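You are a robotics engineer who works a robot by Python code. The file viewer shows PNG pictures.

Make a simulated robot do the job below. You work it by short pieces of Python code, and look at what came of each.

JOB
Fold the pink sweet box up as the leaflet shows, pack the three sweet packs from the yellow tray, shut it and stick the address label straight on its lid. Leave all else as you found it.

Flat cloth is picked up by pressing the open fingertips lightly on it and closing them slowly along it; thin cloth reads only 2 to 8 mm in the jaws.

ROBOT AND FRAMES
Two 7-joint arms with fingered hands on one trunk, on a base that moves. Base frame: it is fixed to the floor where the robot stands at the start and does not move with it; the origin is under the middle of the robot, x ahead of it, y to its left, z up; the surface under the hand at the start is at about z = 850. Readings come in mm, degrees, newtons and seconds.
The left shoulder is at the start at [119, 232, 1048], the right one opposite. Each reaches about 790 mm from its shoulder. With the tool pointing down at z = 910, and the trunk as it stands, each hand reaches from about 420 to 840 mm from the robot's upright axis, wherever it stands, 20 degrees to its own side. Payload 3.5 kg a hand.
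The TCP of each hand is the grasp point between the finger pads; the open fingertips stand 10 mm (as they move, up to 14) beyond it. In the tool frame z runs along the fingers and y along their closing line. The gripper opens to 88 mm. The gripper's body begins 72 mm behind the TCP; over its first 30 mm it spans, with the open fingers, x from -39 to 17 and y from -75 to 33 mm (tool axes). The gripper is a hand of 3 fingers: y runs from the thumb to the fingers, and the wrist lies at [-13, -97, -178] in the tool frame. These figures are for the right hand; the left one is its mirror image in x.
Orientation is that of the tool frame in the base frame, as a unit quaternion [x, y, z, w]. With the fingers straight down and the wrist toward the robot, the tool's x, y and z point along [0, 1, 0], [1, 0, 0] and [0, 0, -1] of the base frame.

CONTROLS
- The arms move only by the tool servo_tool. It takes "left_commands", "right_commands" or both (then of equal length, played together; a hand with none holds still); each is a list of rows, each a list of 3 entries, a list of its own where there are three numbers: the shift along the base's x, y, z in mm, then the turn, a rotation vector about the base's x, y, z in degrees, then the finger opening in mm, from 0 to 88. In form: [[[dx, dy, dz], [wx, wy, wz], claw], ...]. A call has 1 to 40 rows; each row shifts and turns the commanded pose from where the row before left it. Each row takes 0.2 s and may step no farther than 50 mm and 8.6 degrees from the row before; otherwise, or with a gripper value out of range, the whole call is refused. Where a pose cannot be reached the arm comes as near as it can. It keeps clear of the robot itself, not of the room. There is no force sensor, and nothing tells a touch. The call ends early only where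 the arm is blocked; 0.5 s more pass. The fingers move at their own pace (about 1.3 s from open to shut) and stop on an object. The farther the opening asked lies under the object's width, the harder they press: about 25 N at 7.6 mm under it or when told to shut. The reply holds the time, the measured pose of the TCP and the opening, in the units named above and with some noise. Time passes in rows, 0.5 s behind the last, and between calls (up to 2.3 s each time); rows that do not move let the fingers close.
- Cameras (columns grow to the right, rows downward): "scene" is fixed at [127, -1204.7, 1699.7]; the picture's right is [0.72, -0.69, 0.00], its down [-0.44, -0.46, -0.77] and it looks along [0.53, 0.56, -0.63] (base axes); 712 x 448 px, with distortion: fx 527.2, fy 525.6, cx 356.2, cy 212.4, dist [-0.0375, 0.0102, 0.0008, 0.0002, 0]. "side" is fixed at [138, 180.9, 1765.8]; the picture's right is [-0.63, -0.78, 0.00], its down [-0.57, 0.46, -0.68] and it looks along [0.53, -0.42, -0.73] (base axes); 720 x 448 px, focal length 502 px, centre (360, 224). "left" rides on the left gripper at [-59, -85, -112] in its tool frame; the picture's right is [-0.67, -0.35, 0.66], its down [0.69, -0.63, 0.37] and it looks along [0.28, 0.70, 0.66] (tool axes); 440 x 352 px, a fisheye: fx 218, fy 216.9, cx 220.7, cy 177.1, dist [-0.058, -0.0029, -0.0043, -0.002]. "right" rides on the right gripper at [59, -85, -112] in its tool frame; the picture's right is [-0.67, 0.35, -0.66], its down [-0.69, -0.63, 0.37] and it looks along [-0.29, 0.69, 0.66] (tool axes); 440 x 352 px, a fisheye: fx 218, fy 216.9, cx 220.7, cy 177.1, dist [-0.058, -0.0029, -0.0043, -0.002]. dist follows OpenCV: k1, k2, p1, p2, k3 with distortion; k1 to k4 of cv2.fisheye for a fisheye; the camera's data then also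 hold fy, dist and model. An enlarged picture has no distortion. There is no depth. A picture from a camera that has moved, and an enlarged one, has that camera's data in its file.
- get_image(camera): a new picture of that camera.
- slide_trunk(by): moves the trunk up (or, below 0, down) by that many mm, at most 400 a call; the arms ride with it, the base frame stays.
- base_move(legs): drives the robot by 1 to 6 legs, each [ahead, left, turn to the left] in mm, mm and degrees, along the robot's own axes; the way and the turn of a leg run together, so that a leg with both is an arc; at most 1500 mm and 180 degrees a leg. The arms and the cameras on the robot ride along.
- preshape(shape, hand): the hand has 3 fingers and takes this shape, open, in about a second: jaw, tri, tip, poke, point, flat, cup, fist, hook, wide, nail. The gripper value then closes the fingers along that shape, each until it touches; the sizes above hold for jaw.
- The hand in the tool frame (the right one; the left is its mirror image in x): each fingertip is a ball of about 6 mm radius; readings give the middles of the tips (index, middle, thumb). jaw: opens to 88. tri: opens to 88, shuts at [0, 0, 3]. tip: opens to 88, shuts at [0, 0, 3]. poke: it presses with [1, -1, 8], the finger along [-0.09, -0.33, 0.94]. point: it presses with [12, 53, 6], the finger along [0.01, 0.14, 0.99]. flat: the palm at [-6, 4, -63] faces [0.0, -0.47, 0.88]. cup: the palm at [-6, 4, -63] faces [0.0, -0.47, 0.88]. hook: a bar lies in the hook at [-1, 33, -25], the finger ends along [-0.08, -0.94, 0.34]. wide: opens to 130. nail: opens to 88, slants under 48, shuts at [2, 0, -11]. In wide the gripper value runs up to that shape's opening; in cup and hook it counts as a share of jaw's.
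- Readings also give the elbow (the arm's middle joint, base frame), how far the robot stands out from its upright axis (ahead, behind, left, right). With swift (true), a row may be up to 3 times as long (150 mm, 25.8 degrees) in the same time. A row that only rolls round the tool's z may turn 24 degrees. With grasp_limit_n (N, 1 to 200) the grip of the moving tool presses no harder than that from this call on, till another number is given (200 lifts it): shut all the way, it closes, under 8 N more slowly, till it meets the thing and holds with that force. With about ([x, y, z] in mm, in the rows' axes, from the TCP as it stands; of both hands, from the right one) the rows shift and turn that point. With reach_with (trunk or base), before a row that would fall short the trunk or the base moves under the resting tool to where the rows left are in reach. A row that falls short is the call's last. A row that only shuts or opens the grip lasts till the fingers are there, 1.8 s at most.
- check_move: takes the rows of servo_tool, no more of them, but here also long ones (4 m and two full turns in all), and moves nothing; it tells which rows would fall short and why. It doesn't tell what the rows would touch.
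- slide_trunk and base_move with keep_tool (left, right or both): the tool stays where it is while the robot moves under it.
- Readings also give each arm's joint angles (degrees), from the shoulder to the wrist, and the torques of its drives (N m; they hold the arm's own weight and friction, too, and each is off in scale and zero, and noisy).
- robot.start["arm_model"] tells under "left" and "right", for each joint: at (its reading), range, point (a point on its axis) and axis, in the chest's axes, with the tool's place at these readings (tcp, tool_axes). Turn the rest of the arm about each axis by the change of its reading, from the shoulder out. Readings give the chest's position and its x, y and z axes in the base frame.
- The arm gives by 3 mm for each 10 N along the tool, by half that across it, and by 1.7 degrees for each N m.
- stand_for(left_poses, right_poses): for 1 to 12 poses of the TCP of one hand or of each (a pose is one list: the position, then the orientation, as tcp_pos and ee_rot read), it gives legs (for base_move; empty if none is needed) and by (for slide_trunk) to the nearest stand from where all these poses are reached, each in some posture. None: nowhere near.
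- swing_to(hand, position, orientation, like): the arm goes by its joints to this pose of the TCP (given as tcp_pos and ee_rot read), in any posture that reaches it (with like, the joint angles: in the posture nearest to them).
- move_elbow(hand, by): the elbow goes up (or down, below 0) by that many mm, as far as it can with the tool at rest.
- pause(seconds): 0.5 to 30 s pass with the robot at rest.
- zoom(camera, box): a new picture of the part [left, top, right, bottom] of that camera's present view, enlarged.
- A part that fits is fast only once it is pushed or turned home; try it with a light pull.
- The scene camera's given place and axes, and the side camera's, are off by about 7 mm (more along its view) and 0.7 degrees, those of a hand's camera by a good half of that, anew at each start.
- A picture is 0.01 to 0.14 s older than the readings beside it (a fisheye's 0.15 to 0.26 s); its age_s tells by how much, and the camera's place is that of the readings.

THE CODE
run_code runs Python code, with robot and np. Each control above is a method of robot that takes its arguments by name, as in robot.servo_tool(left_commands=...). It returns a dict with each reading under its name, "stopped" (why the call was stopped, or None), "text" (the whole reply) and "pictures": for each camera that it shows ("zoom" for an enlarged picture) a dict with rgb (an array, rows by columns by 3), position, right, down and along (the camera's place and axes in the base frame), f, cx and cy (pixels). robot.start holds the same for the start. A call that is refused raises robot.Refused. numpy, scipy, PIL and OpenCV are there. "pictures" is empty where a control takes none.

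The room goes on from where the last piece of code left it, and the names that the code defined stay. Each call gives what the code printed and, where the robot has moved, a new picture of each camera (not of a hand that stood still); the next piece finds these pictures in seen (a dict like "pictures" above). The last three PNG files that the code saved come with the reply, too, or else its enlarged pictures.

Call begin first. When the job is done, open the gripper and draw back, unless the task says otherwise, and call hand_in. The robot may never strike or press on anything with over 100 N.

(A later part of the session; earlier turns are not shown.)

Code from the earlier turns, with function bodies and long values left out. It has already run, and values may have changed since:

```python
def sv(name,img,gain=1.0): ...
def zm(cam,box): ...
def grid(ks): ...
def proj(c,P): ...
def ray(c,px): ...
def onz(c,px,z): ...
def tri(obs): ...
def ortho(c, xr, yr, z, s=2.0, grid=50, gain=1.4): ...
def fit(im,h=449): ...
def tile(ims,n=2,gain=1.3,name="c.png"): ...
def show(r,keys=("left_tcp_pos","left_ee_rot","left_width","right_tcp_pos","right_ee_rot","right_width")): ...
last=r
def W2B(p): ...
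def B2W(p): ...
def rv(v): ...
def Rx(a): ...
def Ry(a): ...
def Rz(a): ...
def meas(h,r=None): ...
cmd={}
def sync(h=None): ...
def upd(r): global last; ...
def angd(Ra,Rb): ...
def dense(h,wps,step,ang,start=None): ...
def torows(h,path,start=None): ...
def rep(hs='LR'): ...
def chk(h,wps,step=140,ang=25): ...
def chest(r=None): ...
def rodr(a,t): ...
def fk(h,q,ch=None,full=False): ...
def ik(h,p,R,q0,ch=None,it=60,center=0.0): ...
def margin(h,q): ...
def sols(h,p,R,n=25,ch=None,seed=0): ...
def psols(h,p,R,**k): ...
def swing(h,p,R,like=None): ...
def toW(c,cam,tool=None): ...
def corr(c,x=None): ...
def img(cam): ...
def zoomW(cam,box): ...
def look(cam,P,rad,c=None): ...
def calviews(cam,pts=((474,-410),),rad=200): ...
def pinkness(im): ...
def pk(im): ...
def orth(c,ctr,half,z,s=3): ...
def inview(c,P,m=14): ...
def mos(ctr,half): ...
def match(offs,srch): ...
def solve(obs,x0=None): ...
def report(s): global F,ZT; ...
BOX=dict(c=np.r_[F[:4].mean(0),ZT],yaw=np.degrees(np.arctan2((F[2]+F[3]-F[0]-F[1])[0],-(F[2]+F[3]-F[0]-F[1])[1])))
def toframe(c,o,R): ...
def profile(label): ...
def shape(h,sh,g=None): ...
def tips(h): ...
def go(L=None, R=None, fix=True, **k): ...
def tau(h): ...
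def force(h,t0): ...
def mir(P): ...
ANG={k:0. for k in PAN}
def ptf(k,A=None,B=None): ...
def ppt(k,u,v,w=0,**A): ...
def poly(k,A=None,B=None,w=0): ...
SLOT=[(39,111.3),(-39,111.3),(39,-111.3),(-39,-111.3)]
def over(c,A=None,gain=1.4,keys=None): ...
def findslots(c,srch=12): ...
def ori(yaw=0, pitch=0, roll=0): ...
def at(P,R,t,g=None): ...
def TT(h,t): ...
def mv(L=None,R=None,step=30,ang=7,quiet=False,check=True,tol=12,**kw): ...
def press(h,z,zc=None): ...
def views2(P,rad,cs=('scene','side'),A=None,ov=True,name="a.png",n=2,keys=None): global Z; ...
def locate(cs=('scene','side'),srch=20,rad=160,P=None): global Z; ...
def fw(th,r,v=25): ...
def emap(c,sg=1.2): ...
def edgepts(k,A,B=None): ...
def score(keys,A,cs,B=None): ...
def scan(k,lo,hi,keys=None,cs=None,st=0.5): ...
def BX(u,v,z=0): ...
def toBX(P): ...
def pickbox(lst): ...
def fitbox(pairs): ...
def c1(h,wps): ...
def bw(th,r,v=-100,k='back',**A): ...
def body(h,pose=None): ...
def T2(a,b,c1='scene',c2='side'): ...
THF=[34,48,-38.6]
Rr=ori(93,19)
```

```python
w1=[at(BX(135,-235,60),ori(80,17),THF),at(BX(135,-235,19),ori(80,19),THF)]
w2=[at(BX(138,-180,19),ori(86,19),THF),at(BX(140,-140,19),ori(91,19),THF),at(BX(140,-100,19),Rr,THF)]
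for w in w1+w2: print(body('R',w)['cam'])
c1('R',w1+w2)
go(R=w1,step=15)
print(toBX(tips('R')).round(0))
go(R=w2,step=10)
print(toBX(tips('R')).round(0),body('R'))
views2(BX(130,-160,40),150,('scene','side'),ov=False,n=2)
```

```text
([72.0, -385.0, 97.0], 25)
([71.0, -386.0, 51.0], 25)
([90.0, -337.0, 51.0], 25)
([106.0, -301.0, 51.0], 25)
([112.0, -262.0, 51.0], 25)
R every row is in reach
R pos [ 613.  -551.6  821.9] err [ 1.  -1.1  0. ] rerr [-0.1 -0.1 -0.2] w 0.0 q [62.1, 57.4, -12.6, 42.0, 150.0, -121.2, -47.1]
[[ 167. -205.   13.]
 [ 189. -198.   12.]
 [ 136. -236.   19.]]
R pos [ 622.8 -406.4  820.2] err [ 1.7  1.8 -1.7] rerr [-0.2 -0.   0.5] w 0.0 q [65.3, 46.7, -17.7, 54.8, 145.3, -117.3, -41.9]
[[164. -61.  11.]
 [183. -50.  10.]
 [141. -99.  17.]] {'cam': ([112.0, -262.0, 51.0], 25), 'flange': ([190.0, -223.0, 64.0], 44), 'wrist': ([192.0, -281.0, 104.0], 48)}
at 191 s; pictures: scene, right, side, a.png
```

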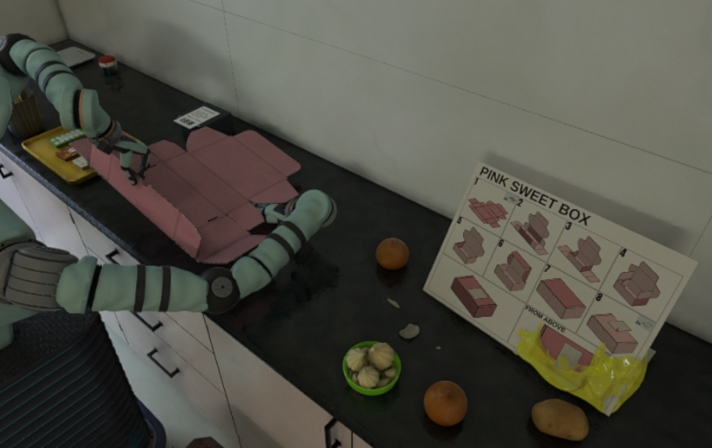

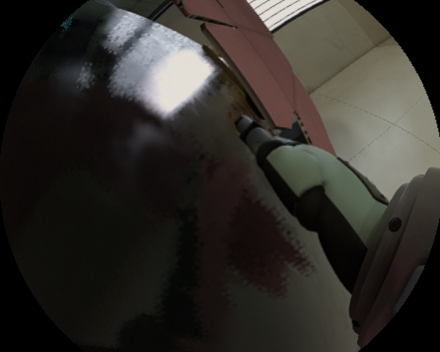

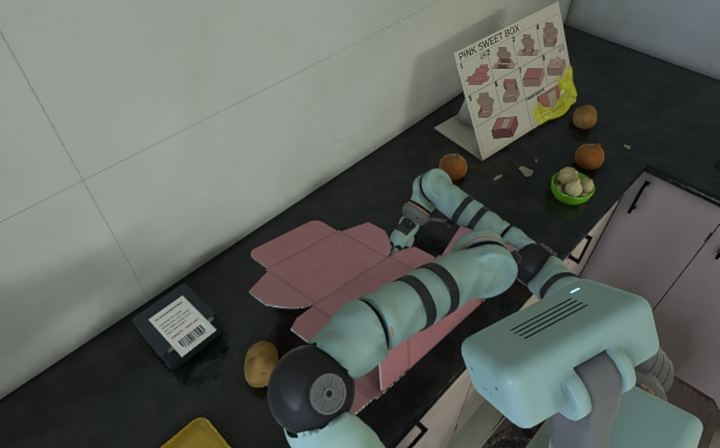

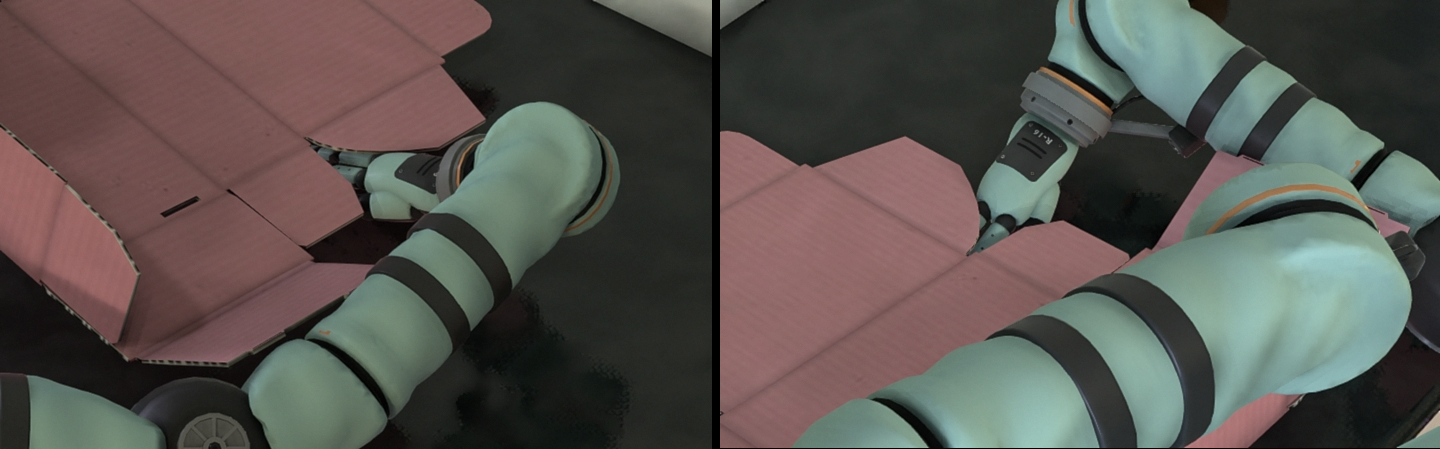

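```python
print(fk('R',last['right_joint angles'],None,True)[2].round(0))
p=cmd['L'][0]
mv(L=[(p+[-15,0,-55],ori(BOX['yaw'],-6))],step=7)
views2(BX(50,-100,40),220,('scene','side','left'),ov=False,n=2)
```

```text
[[ 103. -327. 1030.]
 [ 123. -391. 1036.]
 [ 187. -443.  998.]
 [ 355. -551.  926.]
 [ 450. -567.  924.]
 [ 640. -554.  959.]
 [ 638. -509.  929.]]
L pos [ 379.2 -254.7  978.4] err [-2.1  0.6 -0.1] rerr [-0.1  0.  -0. ] w 0.0 q [144.9, 27.4, -85.1, 111.4, 126.5, -99.5, 146.7]
at 194 s; pictures: scene, left, side, a.png
```

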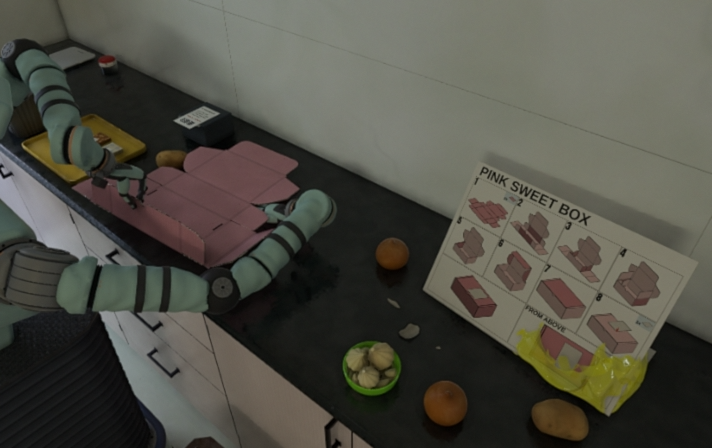

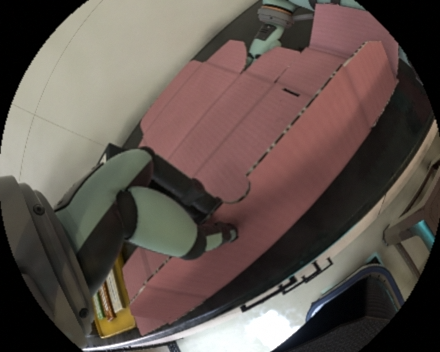

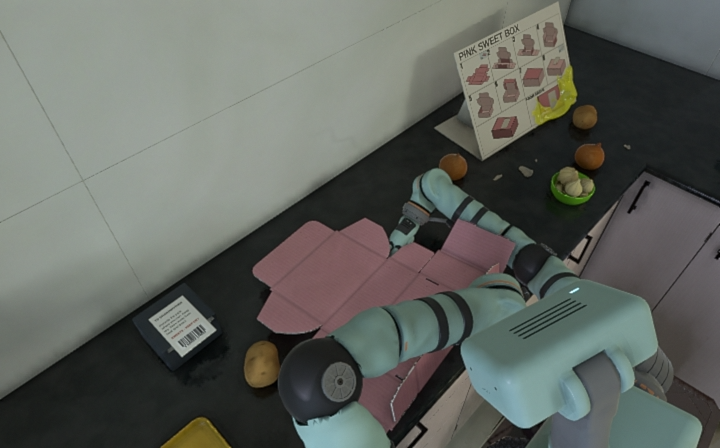

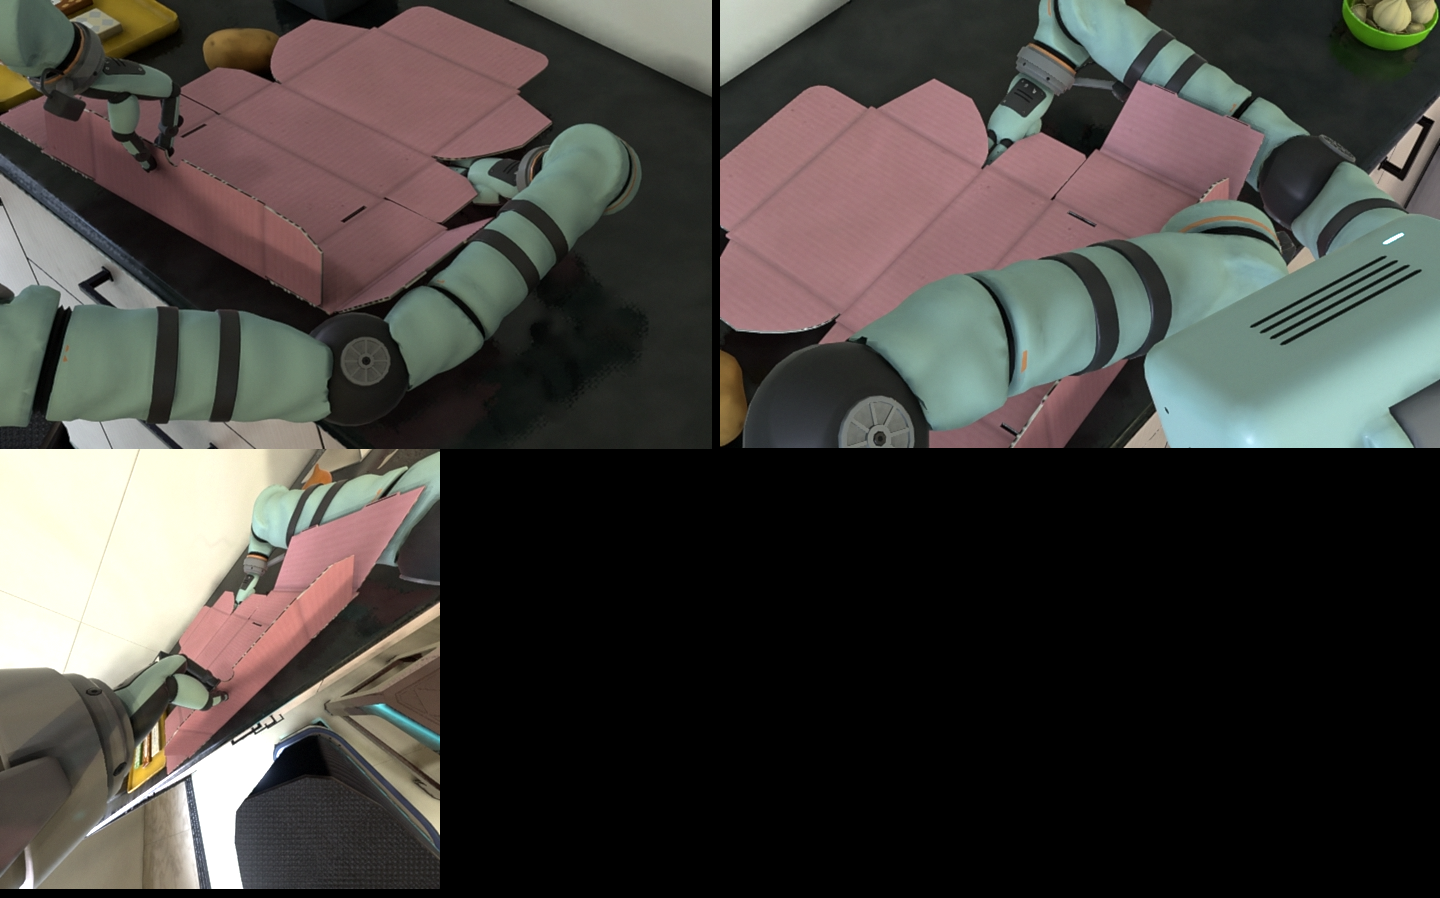

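```python
r=upd(robot.move_elbow(hand='right',by=110));rep('R');print(fk('R',last['right_joint angles'],None,True)[2].round(0))
p=cmd['L'][0]
mv(L=[((366,-255,916),ori(BOX['yaw'],0))],step=7)
views2(BX(50,-60,40),240,('scene','side'),ov=False,n=2)
```

```text
R pos [ 621.9 -407.2  820.8] err [ 0.8  1.  -1.1] rerr [ 0.2 -0.4  0.3] w 0.0 q [73.1, 57.8, -48.1, 55.5, 162.6, -100.0, -57.2]
[[ 102. -327. 1032.]
 [ 124. -390. 1039.]
 [ 186. -453. 1019.]
 [ 353. -578.  977.]
 [ 447. -589.  967.]
 [ 639. -556.  961.]
 [ 636. -510.  930.]]
L pos [ 365.4 -254.3  915.6] err [-0.6  0.7 -0.4] rerr [ 0.1 -0.2  0.1] w 0.0 q [143.7, 20.1, -91.2, 118.5, 114.3, -97.2, 160.9]
at 197 s; pictures: scene, left, side, a.png
```

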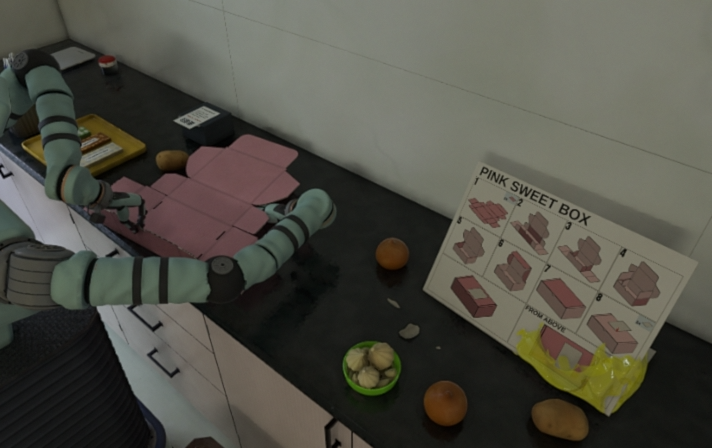

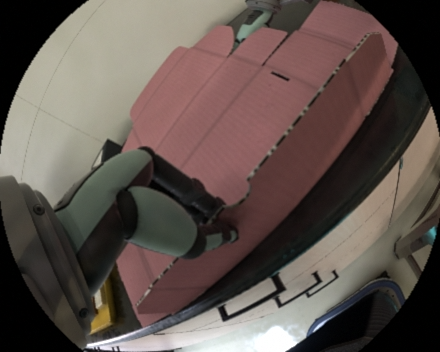

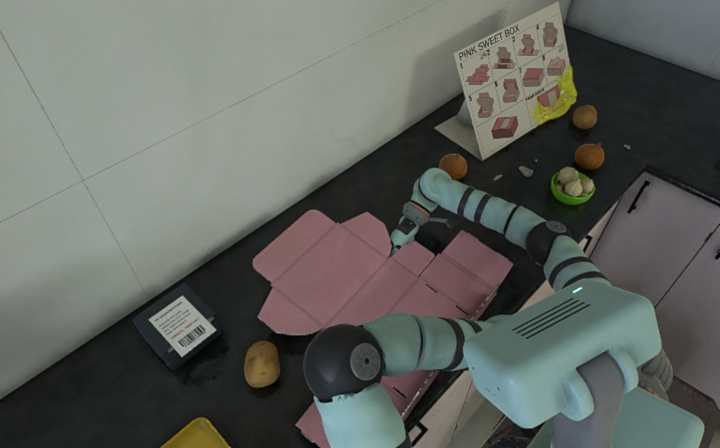

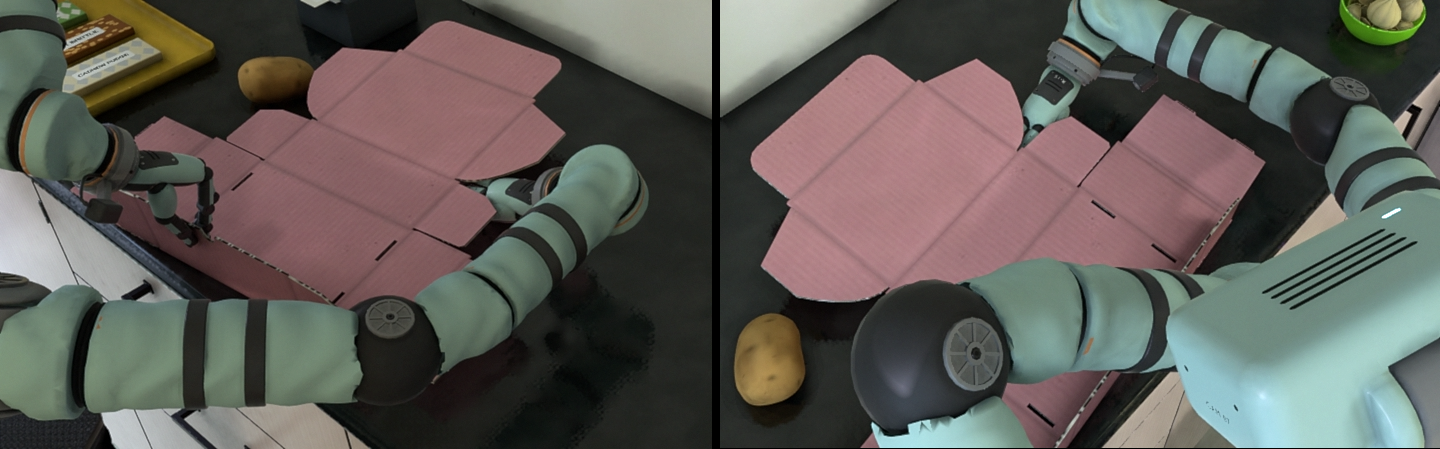

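```python
mv(L=[(None,None,45,1)],quiet=True,grasp_limit_n=200)
mv(L=[(cmd['L'][0]+[0,0,70],None),((430,-200,1010),ori(-55),88)])
views2(BX(20,0,10),170,('scene','side','left'),ov=False,n=2)
```

```text
L pos [ 430.7 -198.6 1011.1] err [0.7 1.4 1.1] rerr [ 0.  -0.1 -0.1] w 80.8 q [114.2, 48.1, -59.7, 119.5, 111.0, -86.8, 72.4]
at 203 s; pictures: scene, left, side, a.png
```

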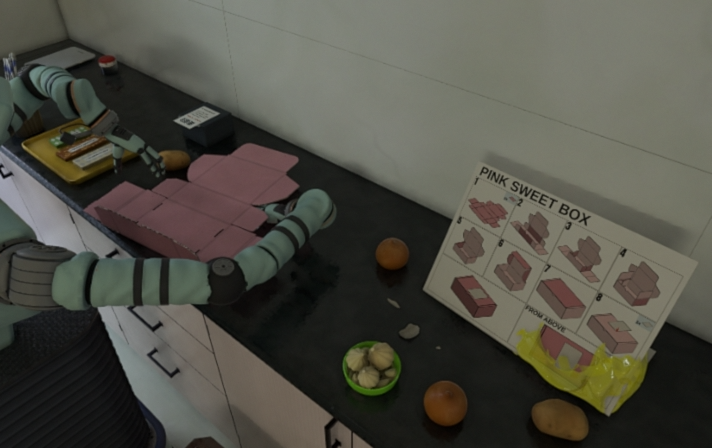

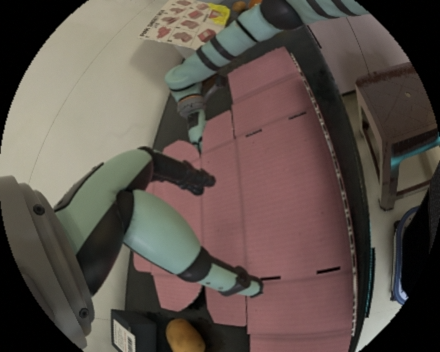

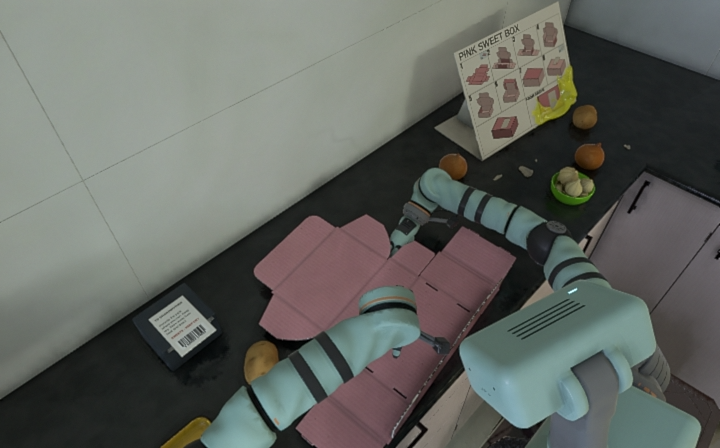

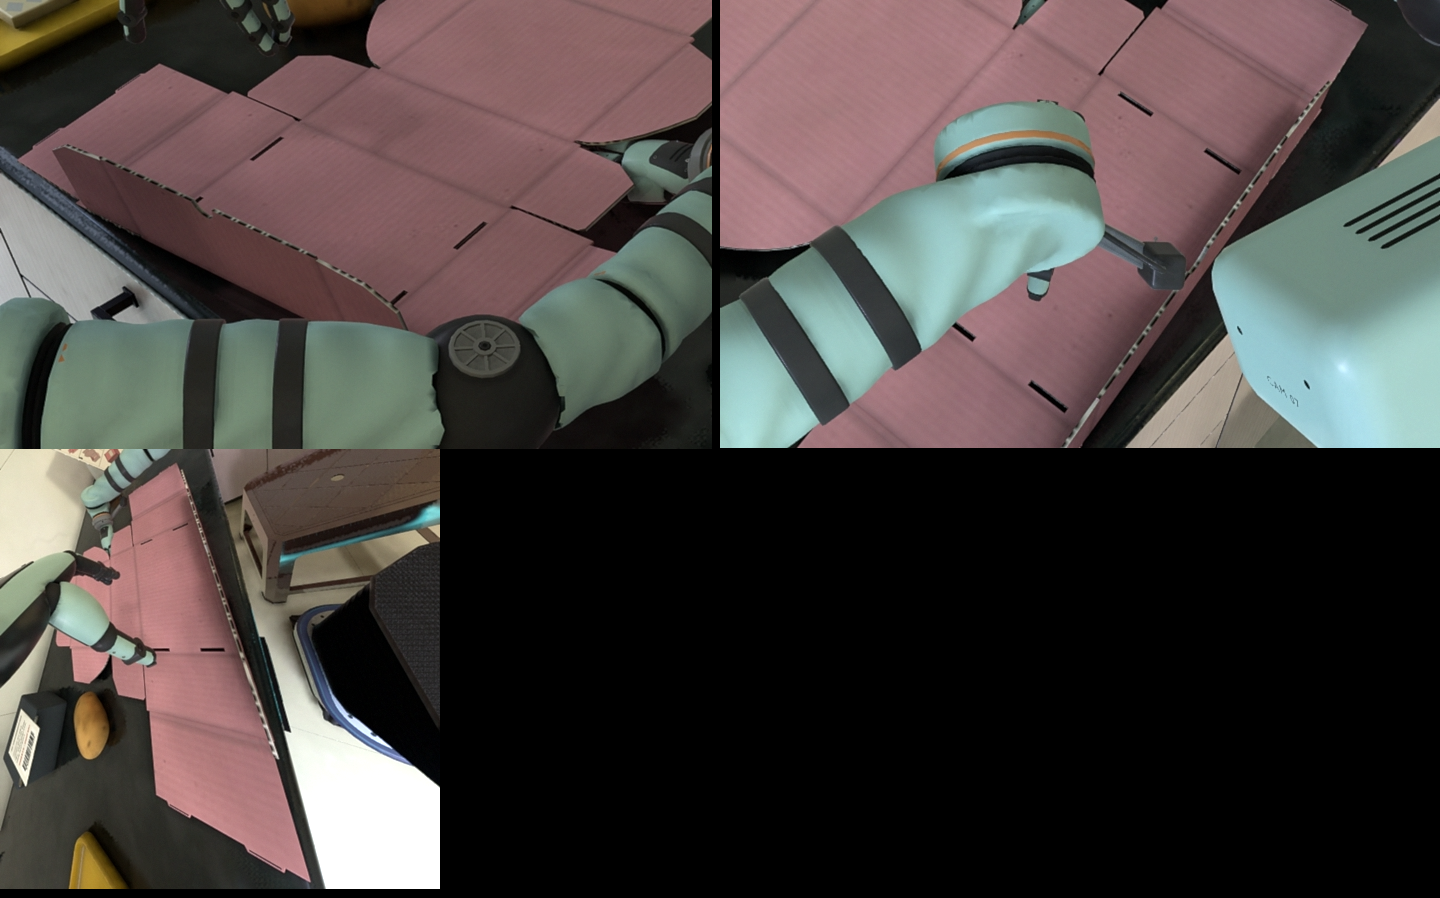

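```python
a=T2((470,235),(1135-720,104));b=T2((212,649-449),(1048-720,396),'left');c=T2((267,149),(160,650-449),'scene','left')
fitbox([(SLOT[2],a[:2]),(SLOT[1],b[:2]),(SLOT[0],c[:2])])
print(toBX(tips('R')).round(0))
yL=BOX['yaw']-65
go(L=[(BX(25,0,130),ori(yL)),(BX(25,0,55),None)])
mv(L=[(BX(25,0,9),None)],step=6)
press('L',857)
locate(('scene','side','left'),srch=10)
ANG['back']=25
tile([over(Z[c]) for c in Z],2,1,"a.png")
```

```text
[ 47.6 -97.8  34.3] [ 493.  -377.5  889.3] 0.0
[-47.2 114.7   4. ] [ 392.4 -167.8  859. ] 0.7
[ 30.2 123.2  13.8] [ 469.5 -157.1  868.8] 1.2
BOX [ 442.8 -272.5] 6.3 res 1.7 3
[[ 157.  -83.   12.]
 [ 176.  -75.   12.]
 [ 130. -119.   17.]]
L pos [ 468.7 -269.4  910.8] err [1.  0.3 0.8] rerr [ 0.  -0.1 -0. ] w 80.8 q [102.7, 32.2, -65.7, 106.9, 91.8, -80.2, 63.9]
L pos [ 471.8 -268.2  868.3] err [4.2 1.5 4.3] rerr [-0.3 -0.4  0.1] w 80.0 q [97.4, 31.0, -68.1, 107.3, 84.0, -77.3, 63.5]
L press [ 470.2 -268.9  862. ] [859.5 859.7 860.4] F [-0.9  0.9  3.8]
[((39, -111.3), [496.4, -375.2]), ((-39, 111.3), [390.4, -165.3]), ((39, -111.3), [495.7, -377.6]), ((-39, -111.3), [418.3, -387.5]), ((39, 111.3), [465.8, -156.3])]
BOX [ 442.7 -271.3] 7.51 res 1.4 5
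at 211 s; pictures: scene, left, side, a.png
```

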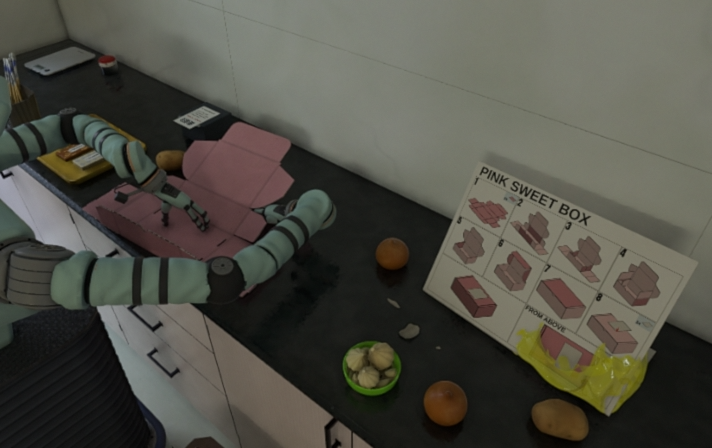

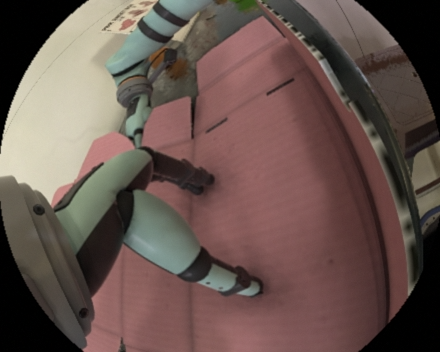

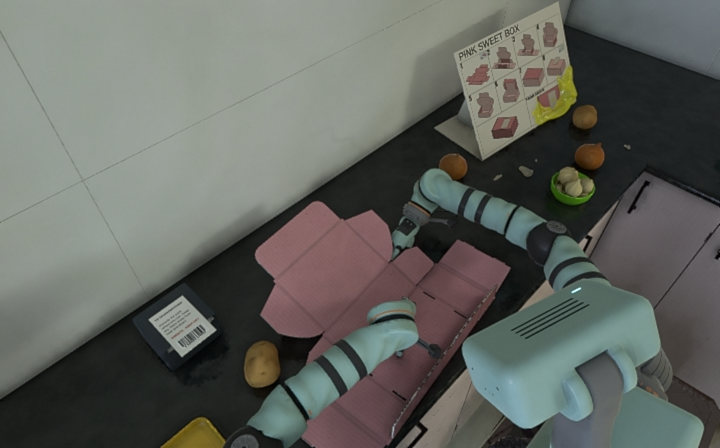

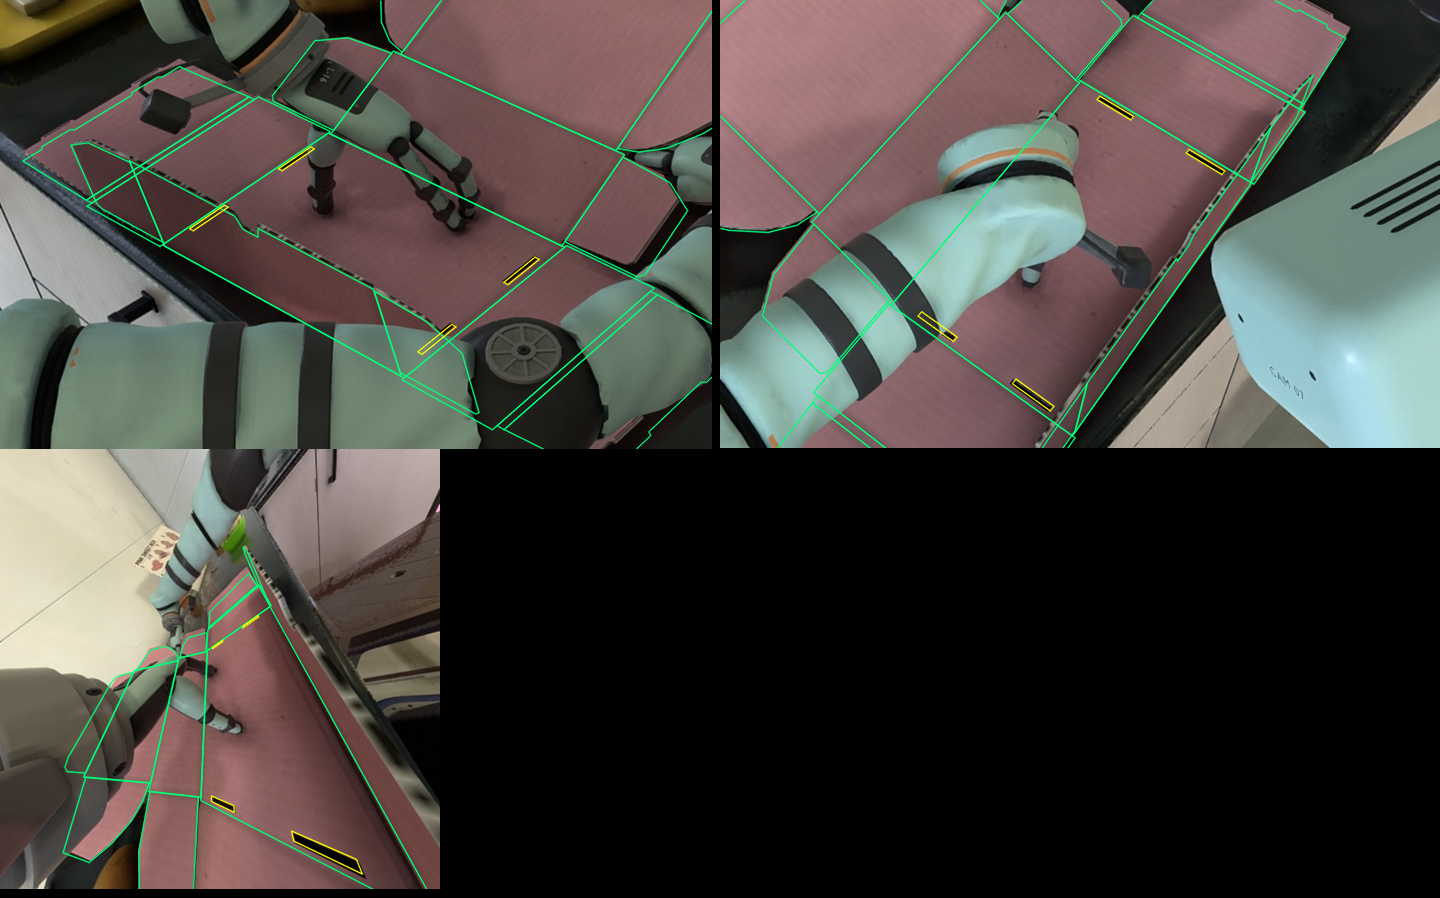

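```python
print(body('L'))
press('L',855.5)
THF=last['right_fingertips'][2];print(THF)
yR=BOX['yaw']+88
w=[at(bw(t,r,v),ori(y,19),THF) for t,r,v,y in ((27,57,-110,94),(35,58,-100,95),(45,60,-100,96),(55,60,-100,97))]
mv(R=w,step=6);print(last['right_elbow'],last['right_fingertips'])
w=[at(bw(t,r,v),ori(y,19),THF) for t,r,v,y in ((65,60,-100,98),(75,60,-100,98),(85,60,-100,98),(92,60,-100,98))]
mv(R=w,step=6);print(last['right_elbow'],last['right_fingertips']);rep('L')
locate(('scene','side','left'),srch=10,rad=230,P=BX(30,0,100))
scan('back',60,105,['back','lid','flL','flR','tuck'],[Z['scene'],Z['side']])
tile([over(Z[c]) for c in Z][:2],2,1,"a.png")
```

```text
{'cam': ([-73.0, 58.0, 123.0], 25), 'flange': ([15.0, 54.0, 124.0], 44), 'wrist': ([-2.0, 92.0, 180.0], 48)}
L press [ 470.6 -270.5  860.8] [858.6 858.3 859. ] F [-0.5  0.6  3.4]
[33.3, 48.0, -40.2]
R pos [ 609.6 -383.   842.5] err [ 2.8  0.4 -1.9] rerr [ 0.1 -0.5 -0.1] w 80.7 q [68.9, 53.9, -33.6, 61.8, 154.9, -107.3, -46.5]
[410.0, -526.3, 955.2] [[8.5, 81.2, -21.2], [-9.5, 88.6, -17.3], [30.7, 47.6, -39.6]]
R pos [ 575.5 -387.1  858.6] err [ 3.1  0.3 -1.5] rerr [ 0.  -0.1  0.1] w 80.7 q [64.3, 59.5, -31.4, 73.4, 156.9, -105.1, -43.0]
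[391.8, -557.1, 959.9] [[8.5, 81.2, -21.2], [-9.5, 88.6, -17.3], [24.0, 50.1, -40.3]]
L pos [ 469.3 -268.1  862. ] err [1.7 1.6 6.5] rerr [-1.1 -0.8 -0.2] w 80.8 q [96.2, 31.0, -68.3, 107.8, 82.0, -76.4, 63.4]
[((39, -111.3), [494.1, -376.1]), ((-39, 111.3), [388.6, -164.8]), ((39, -111.3), [494.6, -376.7]), ((-39, -111.3), [416.2, -386.7]), ((39, 111.3), [465.4, -155.7])]
BOX [ 441.2 -270.9] 7.29 res 0.7 5
back 80.0 each [('scene', 80.0, np.float32(2.3)), ('side', 79.5, np.float32(2.2))]
at 220 s; pictures: scene, right, side, a.png
```

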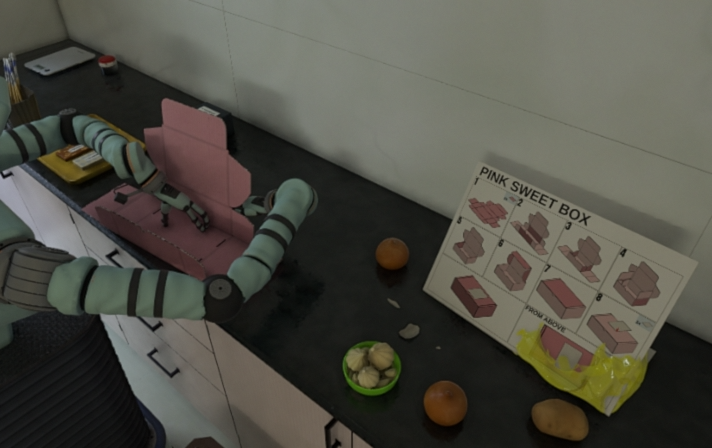

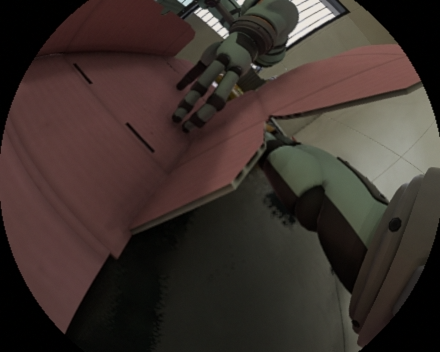

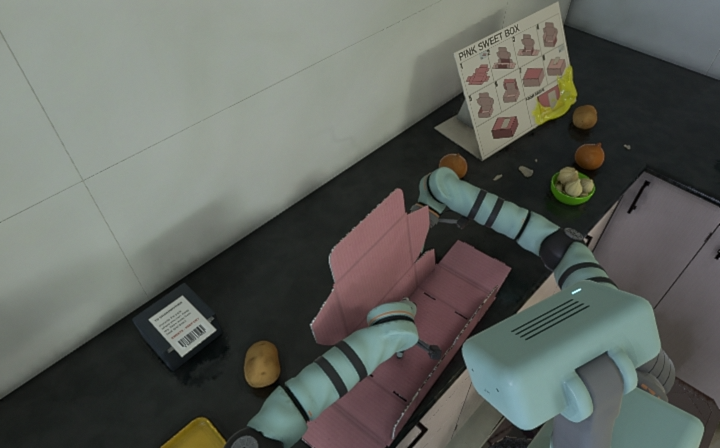

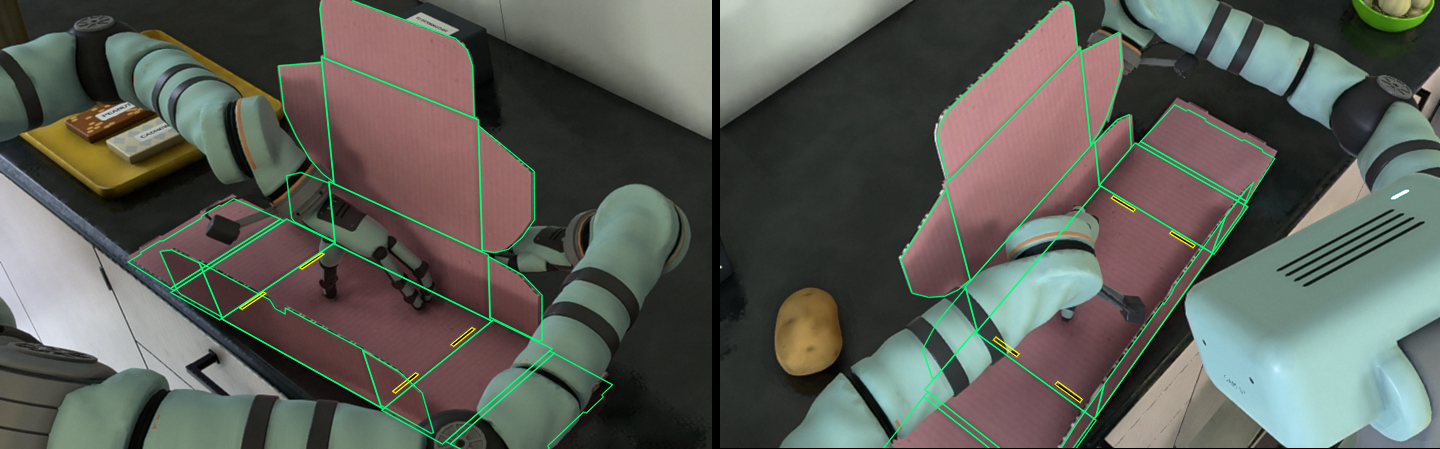

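```python
w=[at(bw(t,r,v),ori(y,19),THF) for t,r,v,y in ((98,60,-100,98),(104,60,-100,98))]
mv(R=w,step=6)
def sb(lo=30,hi=140):
    scan('back',lo,hi,['back','lid','flL','flR','tuck'],[Z['scene'],Z['side']])
locate(('scene','side'),srch=10,rad=230,P=BX(30,0,100));sb()
w=[at(bw(t,r,v),ori(y,19),THF) for t,r,v,y in ((80,60,-100,98),(60,62,-100,96),(45,66,-105,94))]
mv(R=w,step=8)
locate(('scene','side'),srch=10,rad=230,P=BX(30,0,100));sb()
tile([over(Z[c]) for c in Z][:2],2,1,"a.png")
```

```text
R pos [ 560.1 -388.9  860. ] err [ 2.  0. -0.] rerr [ 0.3 -0.1  0. ] w 80.7 q [61.4, 61.6, -30.1, 78.2, 156.9, -103.1, -42.6]
[((39, -111.3), [494.0, -376.4]), ((-39, 111.3), [388.4, -165.1]), ((39, -111.3), [494.5, -377.0]), ((-39, -111.3), [416.0, -386.7])]
BOX [ 441.2 -271.1] 7.23 res 0.5 4
back 93.0 each [('scene', 93.0, np.float32(2.5)), ('side', 92.5, np.float32(2.7))]
R pos [ 617.3 -389.   840.1] err [ 2.1  0.3 -0.8] rerr [-0.2 -0.2  0.1] w 80.7 q [68.4, 52.5, -30.5, 59.6, 152.0, -107.6, -45.1]
[((39, -111.3), [493.5, -376.3]), ((-39, 111.3), [388.4, -164.9]), ((39, -111.3), [494.3, -376.9]), ((-39, -111.3), [416.3, -386.8])]
BOX [ 441.2 -271. ] 7.19 res 0.5 4
back 54.0 each [('scene', 54.5, np.float32(2.2)), ('side', 53.5, np.float32(2.4))]
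at 226 s; pictures: scene, right, side, a.png
```

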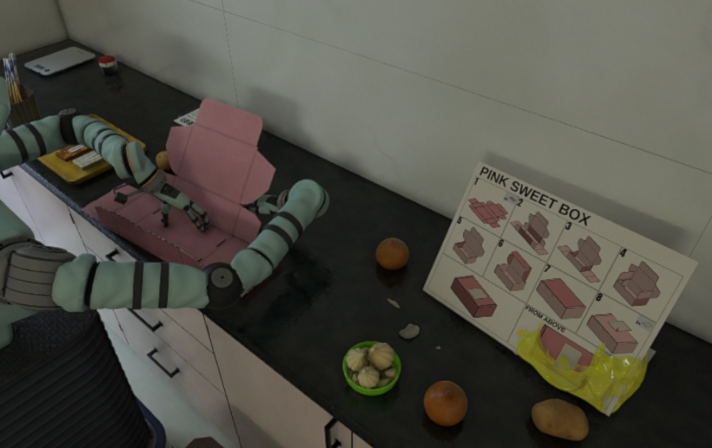

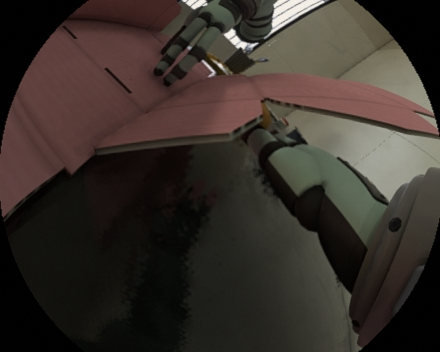

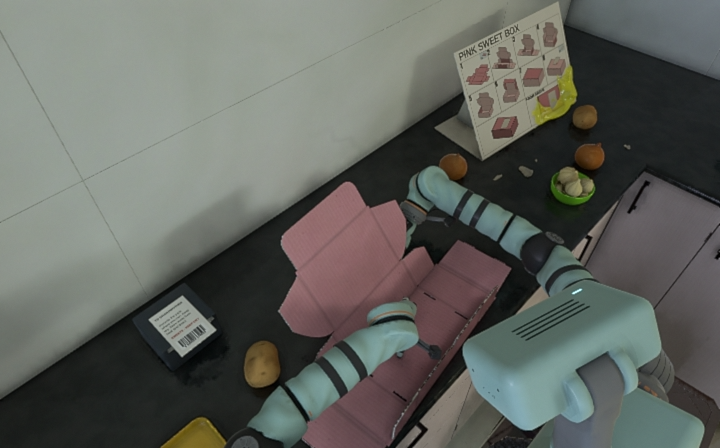

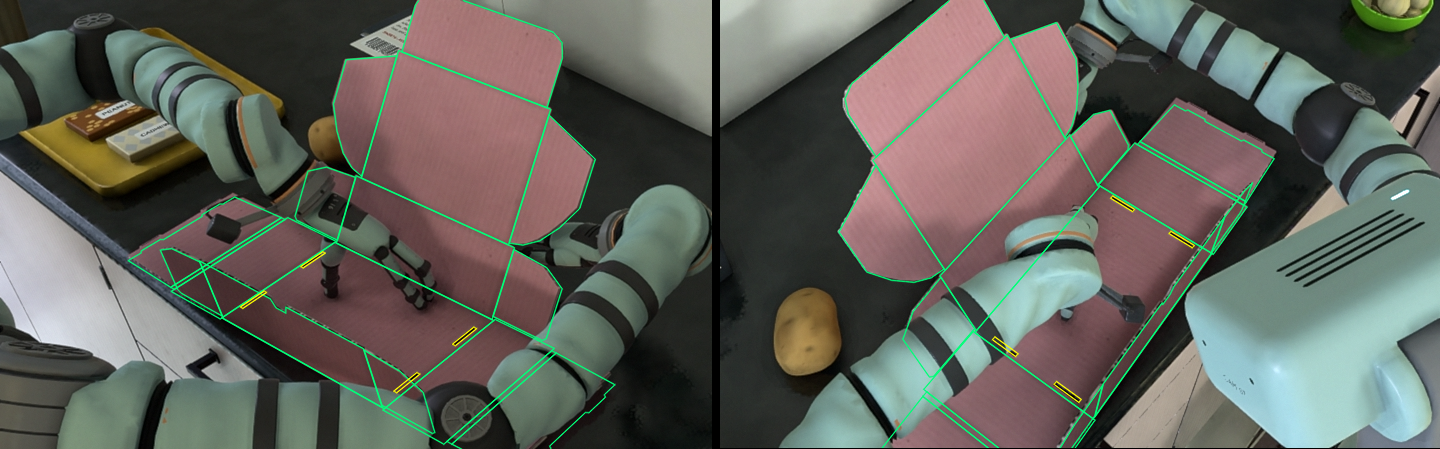

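```python
y0=BOX['yaw']
mv(R=[at(bw(44,68,-170),ori(90,19),THF),at(bw(44,70,-245),ori(82,17),THF),at(BX(100,-270,120),ori(70,5),THF),(BX(0,-250,130),ori(y0+35))],step=20)
shape('R','jaw',88)
mv(L=[(cmd['L'][0]+[0,0,30],None),(BX(0,40,140),None),(BX(20,260,180),ori(y0-70))])
shape('L','flat')
go(R=[(BX(0,-236,45),ori(y0+30))])
print(toBX(tips('R')).round(0),body('R'))
THL=last['left_fingertips'][2];print(THL)
def lw(th,s,phi,v=95): return ppt('lid',152+s,v,-8,back=th,lid=phi)
RL=ori(y0-92,19)
path=[at(lw(42,100,0,250),RL,THL),at(lw(42,100,0,95),RL,THL)]+[at(lw(t,100,min(25,max(0,(t-54)*0.63))),RL,THL) for t in (54,70,85,100,115,131)]
c1('L',path)
for w in path: print(body('L',w))
```

```text
R pos [ 474.5 -519.7  985. ] err [ 2.1 -0.7  0. ] rerr [-0.   0.2  0.3] w 80.7 q [18.9, 93.4, 21.7, 109.7, 136.7, -89.9, 12.1]
R jaw 85.4 [[4.7, 50.3, 2.1], [-8.7, 49.3, 3.1], [0.0, -49.6, 1.5]]
L pos [ 431.8   -9.2 1037.8] err [3.3 1.3 2.8] rerr [-0.2 -0.2 -0. ] w 80.8 q [94.4, 84.4, -39.9, 126.3, 137.4, -84.8, 33.5]
L flat 0.0 [[-9.5, 78.3, -16.9], [8.8, 88.9, -16.5], [-35.5, 46.7, -40.5]]
R pos [ 470.5 -506.7  899.1] err [-0.2 -1.5 -0.9] rerr [-0.   0.2 -0.2] w 85.3 q [10.8, 84.5, 20.0, 119.3, 118.3, -80.9, 17.0]
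[[  41. -208.   42.]
 [  47. -221.   41.]
 [ -43. -262.   43.]] {'cam': ([-114.0, -226.0, 166.0], 25), 'flange': ([-41.0, -275.0, 167.0], 44), 'wrist': ([-78.0, -296.0, 223.0], 48)}
[-32.0, 48.0, -39.0]
L every row is in reach
{'cam': ([183.0, 412.0, 143.0], 25), 'flange': ([261.0, 373.0, 157.0], 44), 'wrist': ([263.0, 431.0, 196.0], 48)}
{'cam': ([183.0, 257.0, 143.0], 25), 'flange': ([261.0, 218.0, 157.0], 44), 'wrist': ([263.0, 276.0, 196.0], 48)}
{'cam': ([157.0, 257.0, 169.0], 25), 'flange': ([234.0, 218.0, 183.0], 44), 'wrist': ([236.0, 276.0, 222.0], 48)}
{'cam': ([97.0, 257.0, 200.0], 25), 'flange': ([175.0, 218.0, 214.0], 44), 'wrist': ([177.0, 276.0, 253.0], 48)}
{'cam': ([35.0, 257.0, 206.0], 25), 'flange': ([113.0, 218.0, 220.0], 44), 'wrist': ([115.0, 276.0, 259.0], 48)}
{'cam': ([-19.0, 257.0, 193.0], 25), 'flange': ([59.0, 218.0, 207.0], 44), 'wrist': ([61.0, 276.0, 246.0], 48)}
{'cam': ([-59.0, 257.0, 171.0], 25), 'flange': ([19.0, 218.0, 185.0], 44), 'wrist': ([21.0, 276.0, 224.0], 48)}
{'cam': ([-94.0, 257.0, 137.0], 25), 'flange': ([-16.0, 218.0, 150.0], 44), 'wrist': ([-14.0, 276.0, 190.0], 48)}
at 243 s; pictures: scene, right, left, side
```

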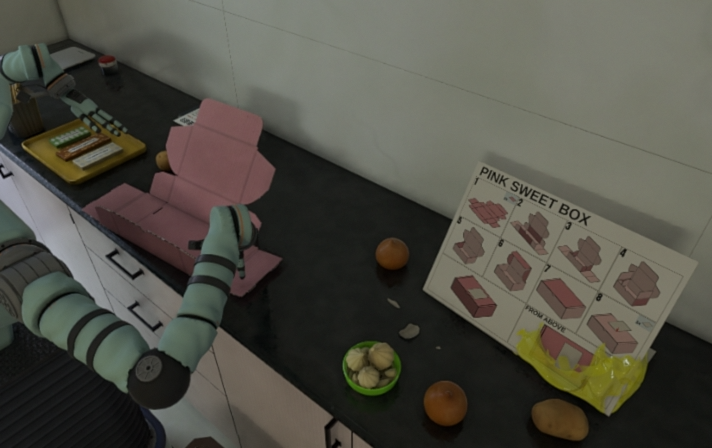

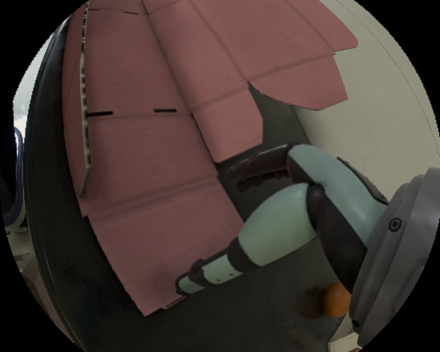

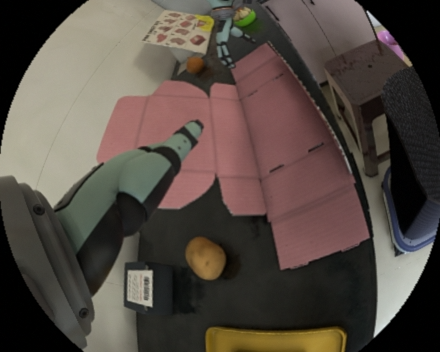

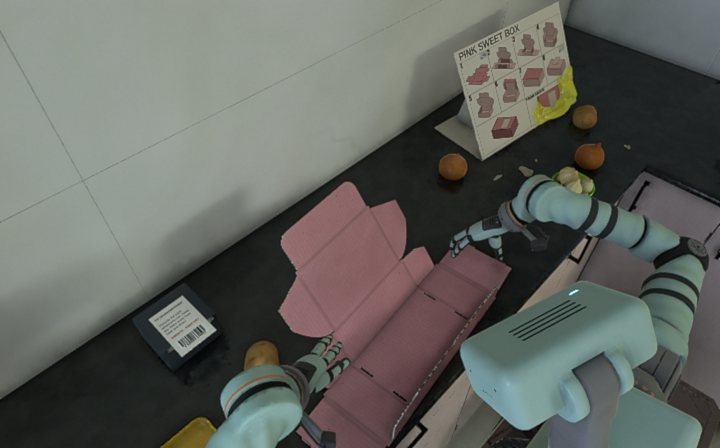

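```python
mv(R=[(BX(0,-236,10),None)],step=8);press('R',856)
go(L=[at(BX(20,265,175),RL,THL),path[0]]);print(last['left_elbow'])
go(L=[path[1]],step=20);print(last['left_elbow'])
locate(('scene','side','right'),srch=10,rad=230,P=BX(30,0,100));sb()
tile([over(Z[c]) for c in Z][:2],2,1,"a.png")
```

```text
R pos [ 470.5 -507.1  862.4] err [-0.2 -1.9 -2.6] rerr [-0.   0.2 -0.2] w 85.4 q [10.0, 79.9, 16.7, 120.0, 112.4, -79.2, 15.2]
R press [ 470.  -506.1  861.5] [860.3 860.1 859.1] F [-2.4 -3.2 14.4]
L pos [650.3  38.6 915.2] err [ 1.5 -0.4  1. ] rerr [-0.1  0.  -0.3] w 0.0 q [78.5, 54.4, -36.3, 62.6, 148.7, -95.5, -36.0]
[343.4, 291.8, 993.3]
L pos [ 666.2 -115.1  914.9] err [-2.  -0.3  0.7] rerr [ 0.3 -0.4  0.1] w 0.0 q [87.0, 38.4, -42.7, 60.1, 134.1, -81.3, -31.4]
[393.9, 208.9, 991.6]
[((39, 111.3), [466.1, -154.7]), ((39, 111.3), [466.5, -155.0]), ((-39, 111.3), [388.5, -164.8]), ((39, -111.3), [494.2, -376.8]), ((-39, -111.3), [416.4, -386.6]), ((39, -111.3), [492.6, -377.4])]
BOX [ 441.1 -270.8] 7.04 res 0.9 6
back 54.0 each [('scene', 54.5, np.float32(2.7)), ('side', 53.5, np.float32(3.1))]
at 254 s; pictures: scene, right, left, side, a.png
```

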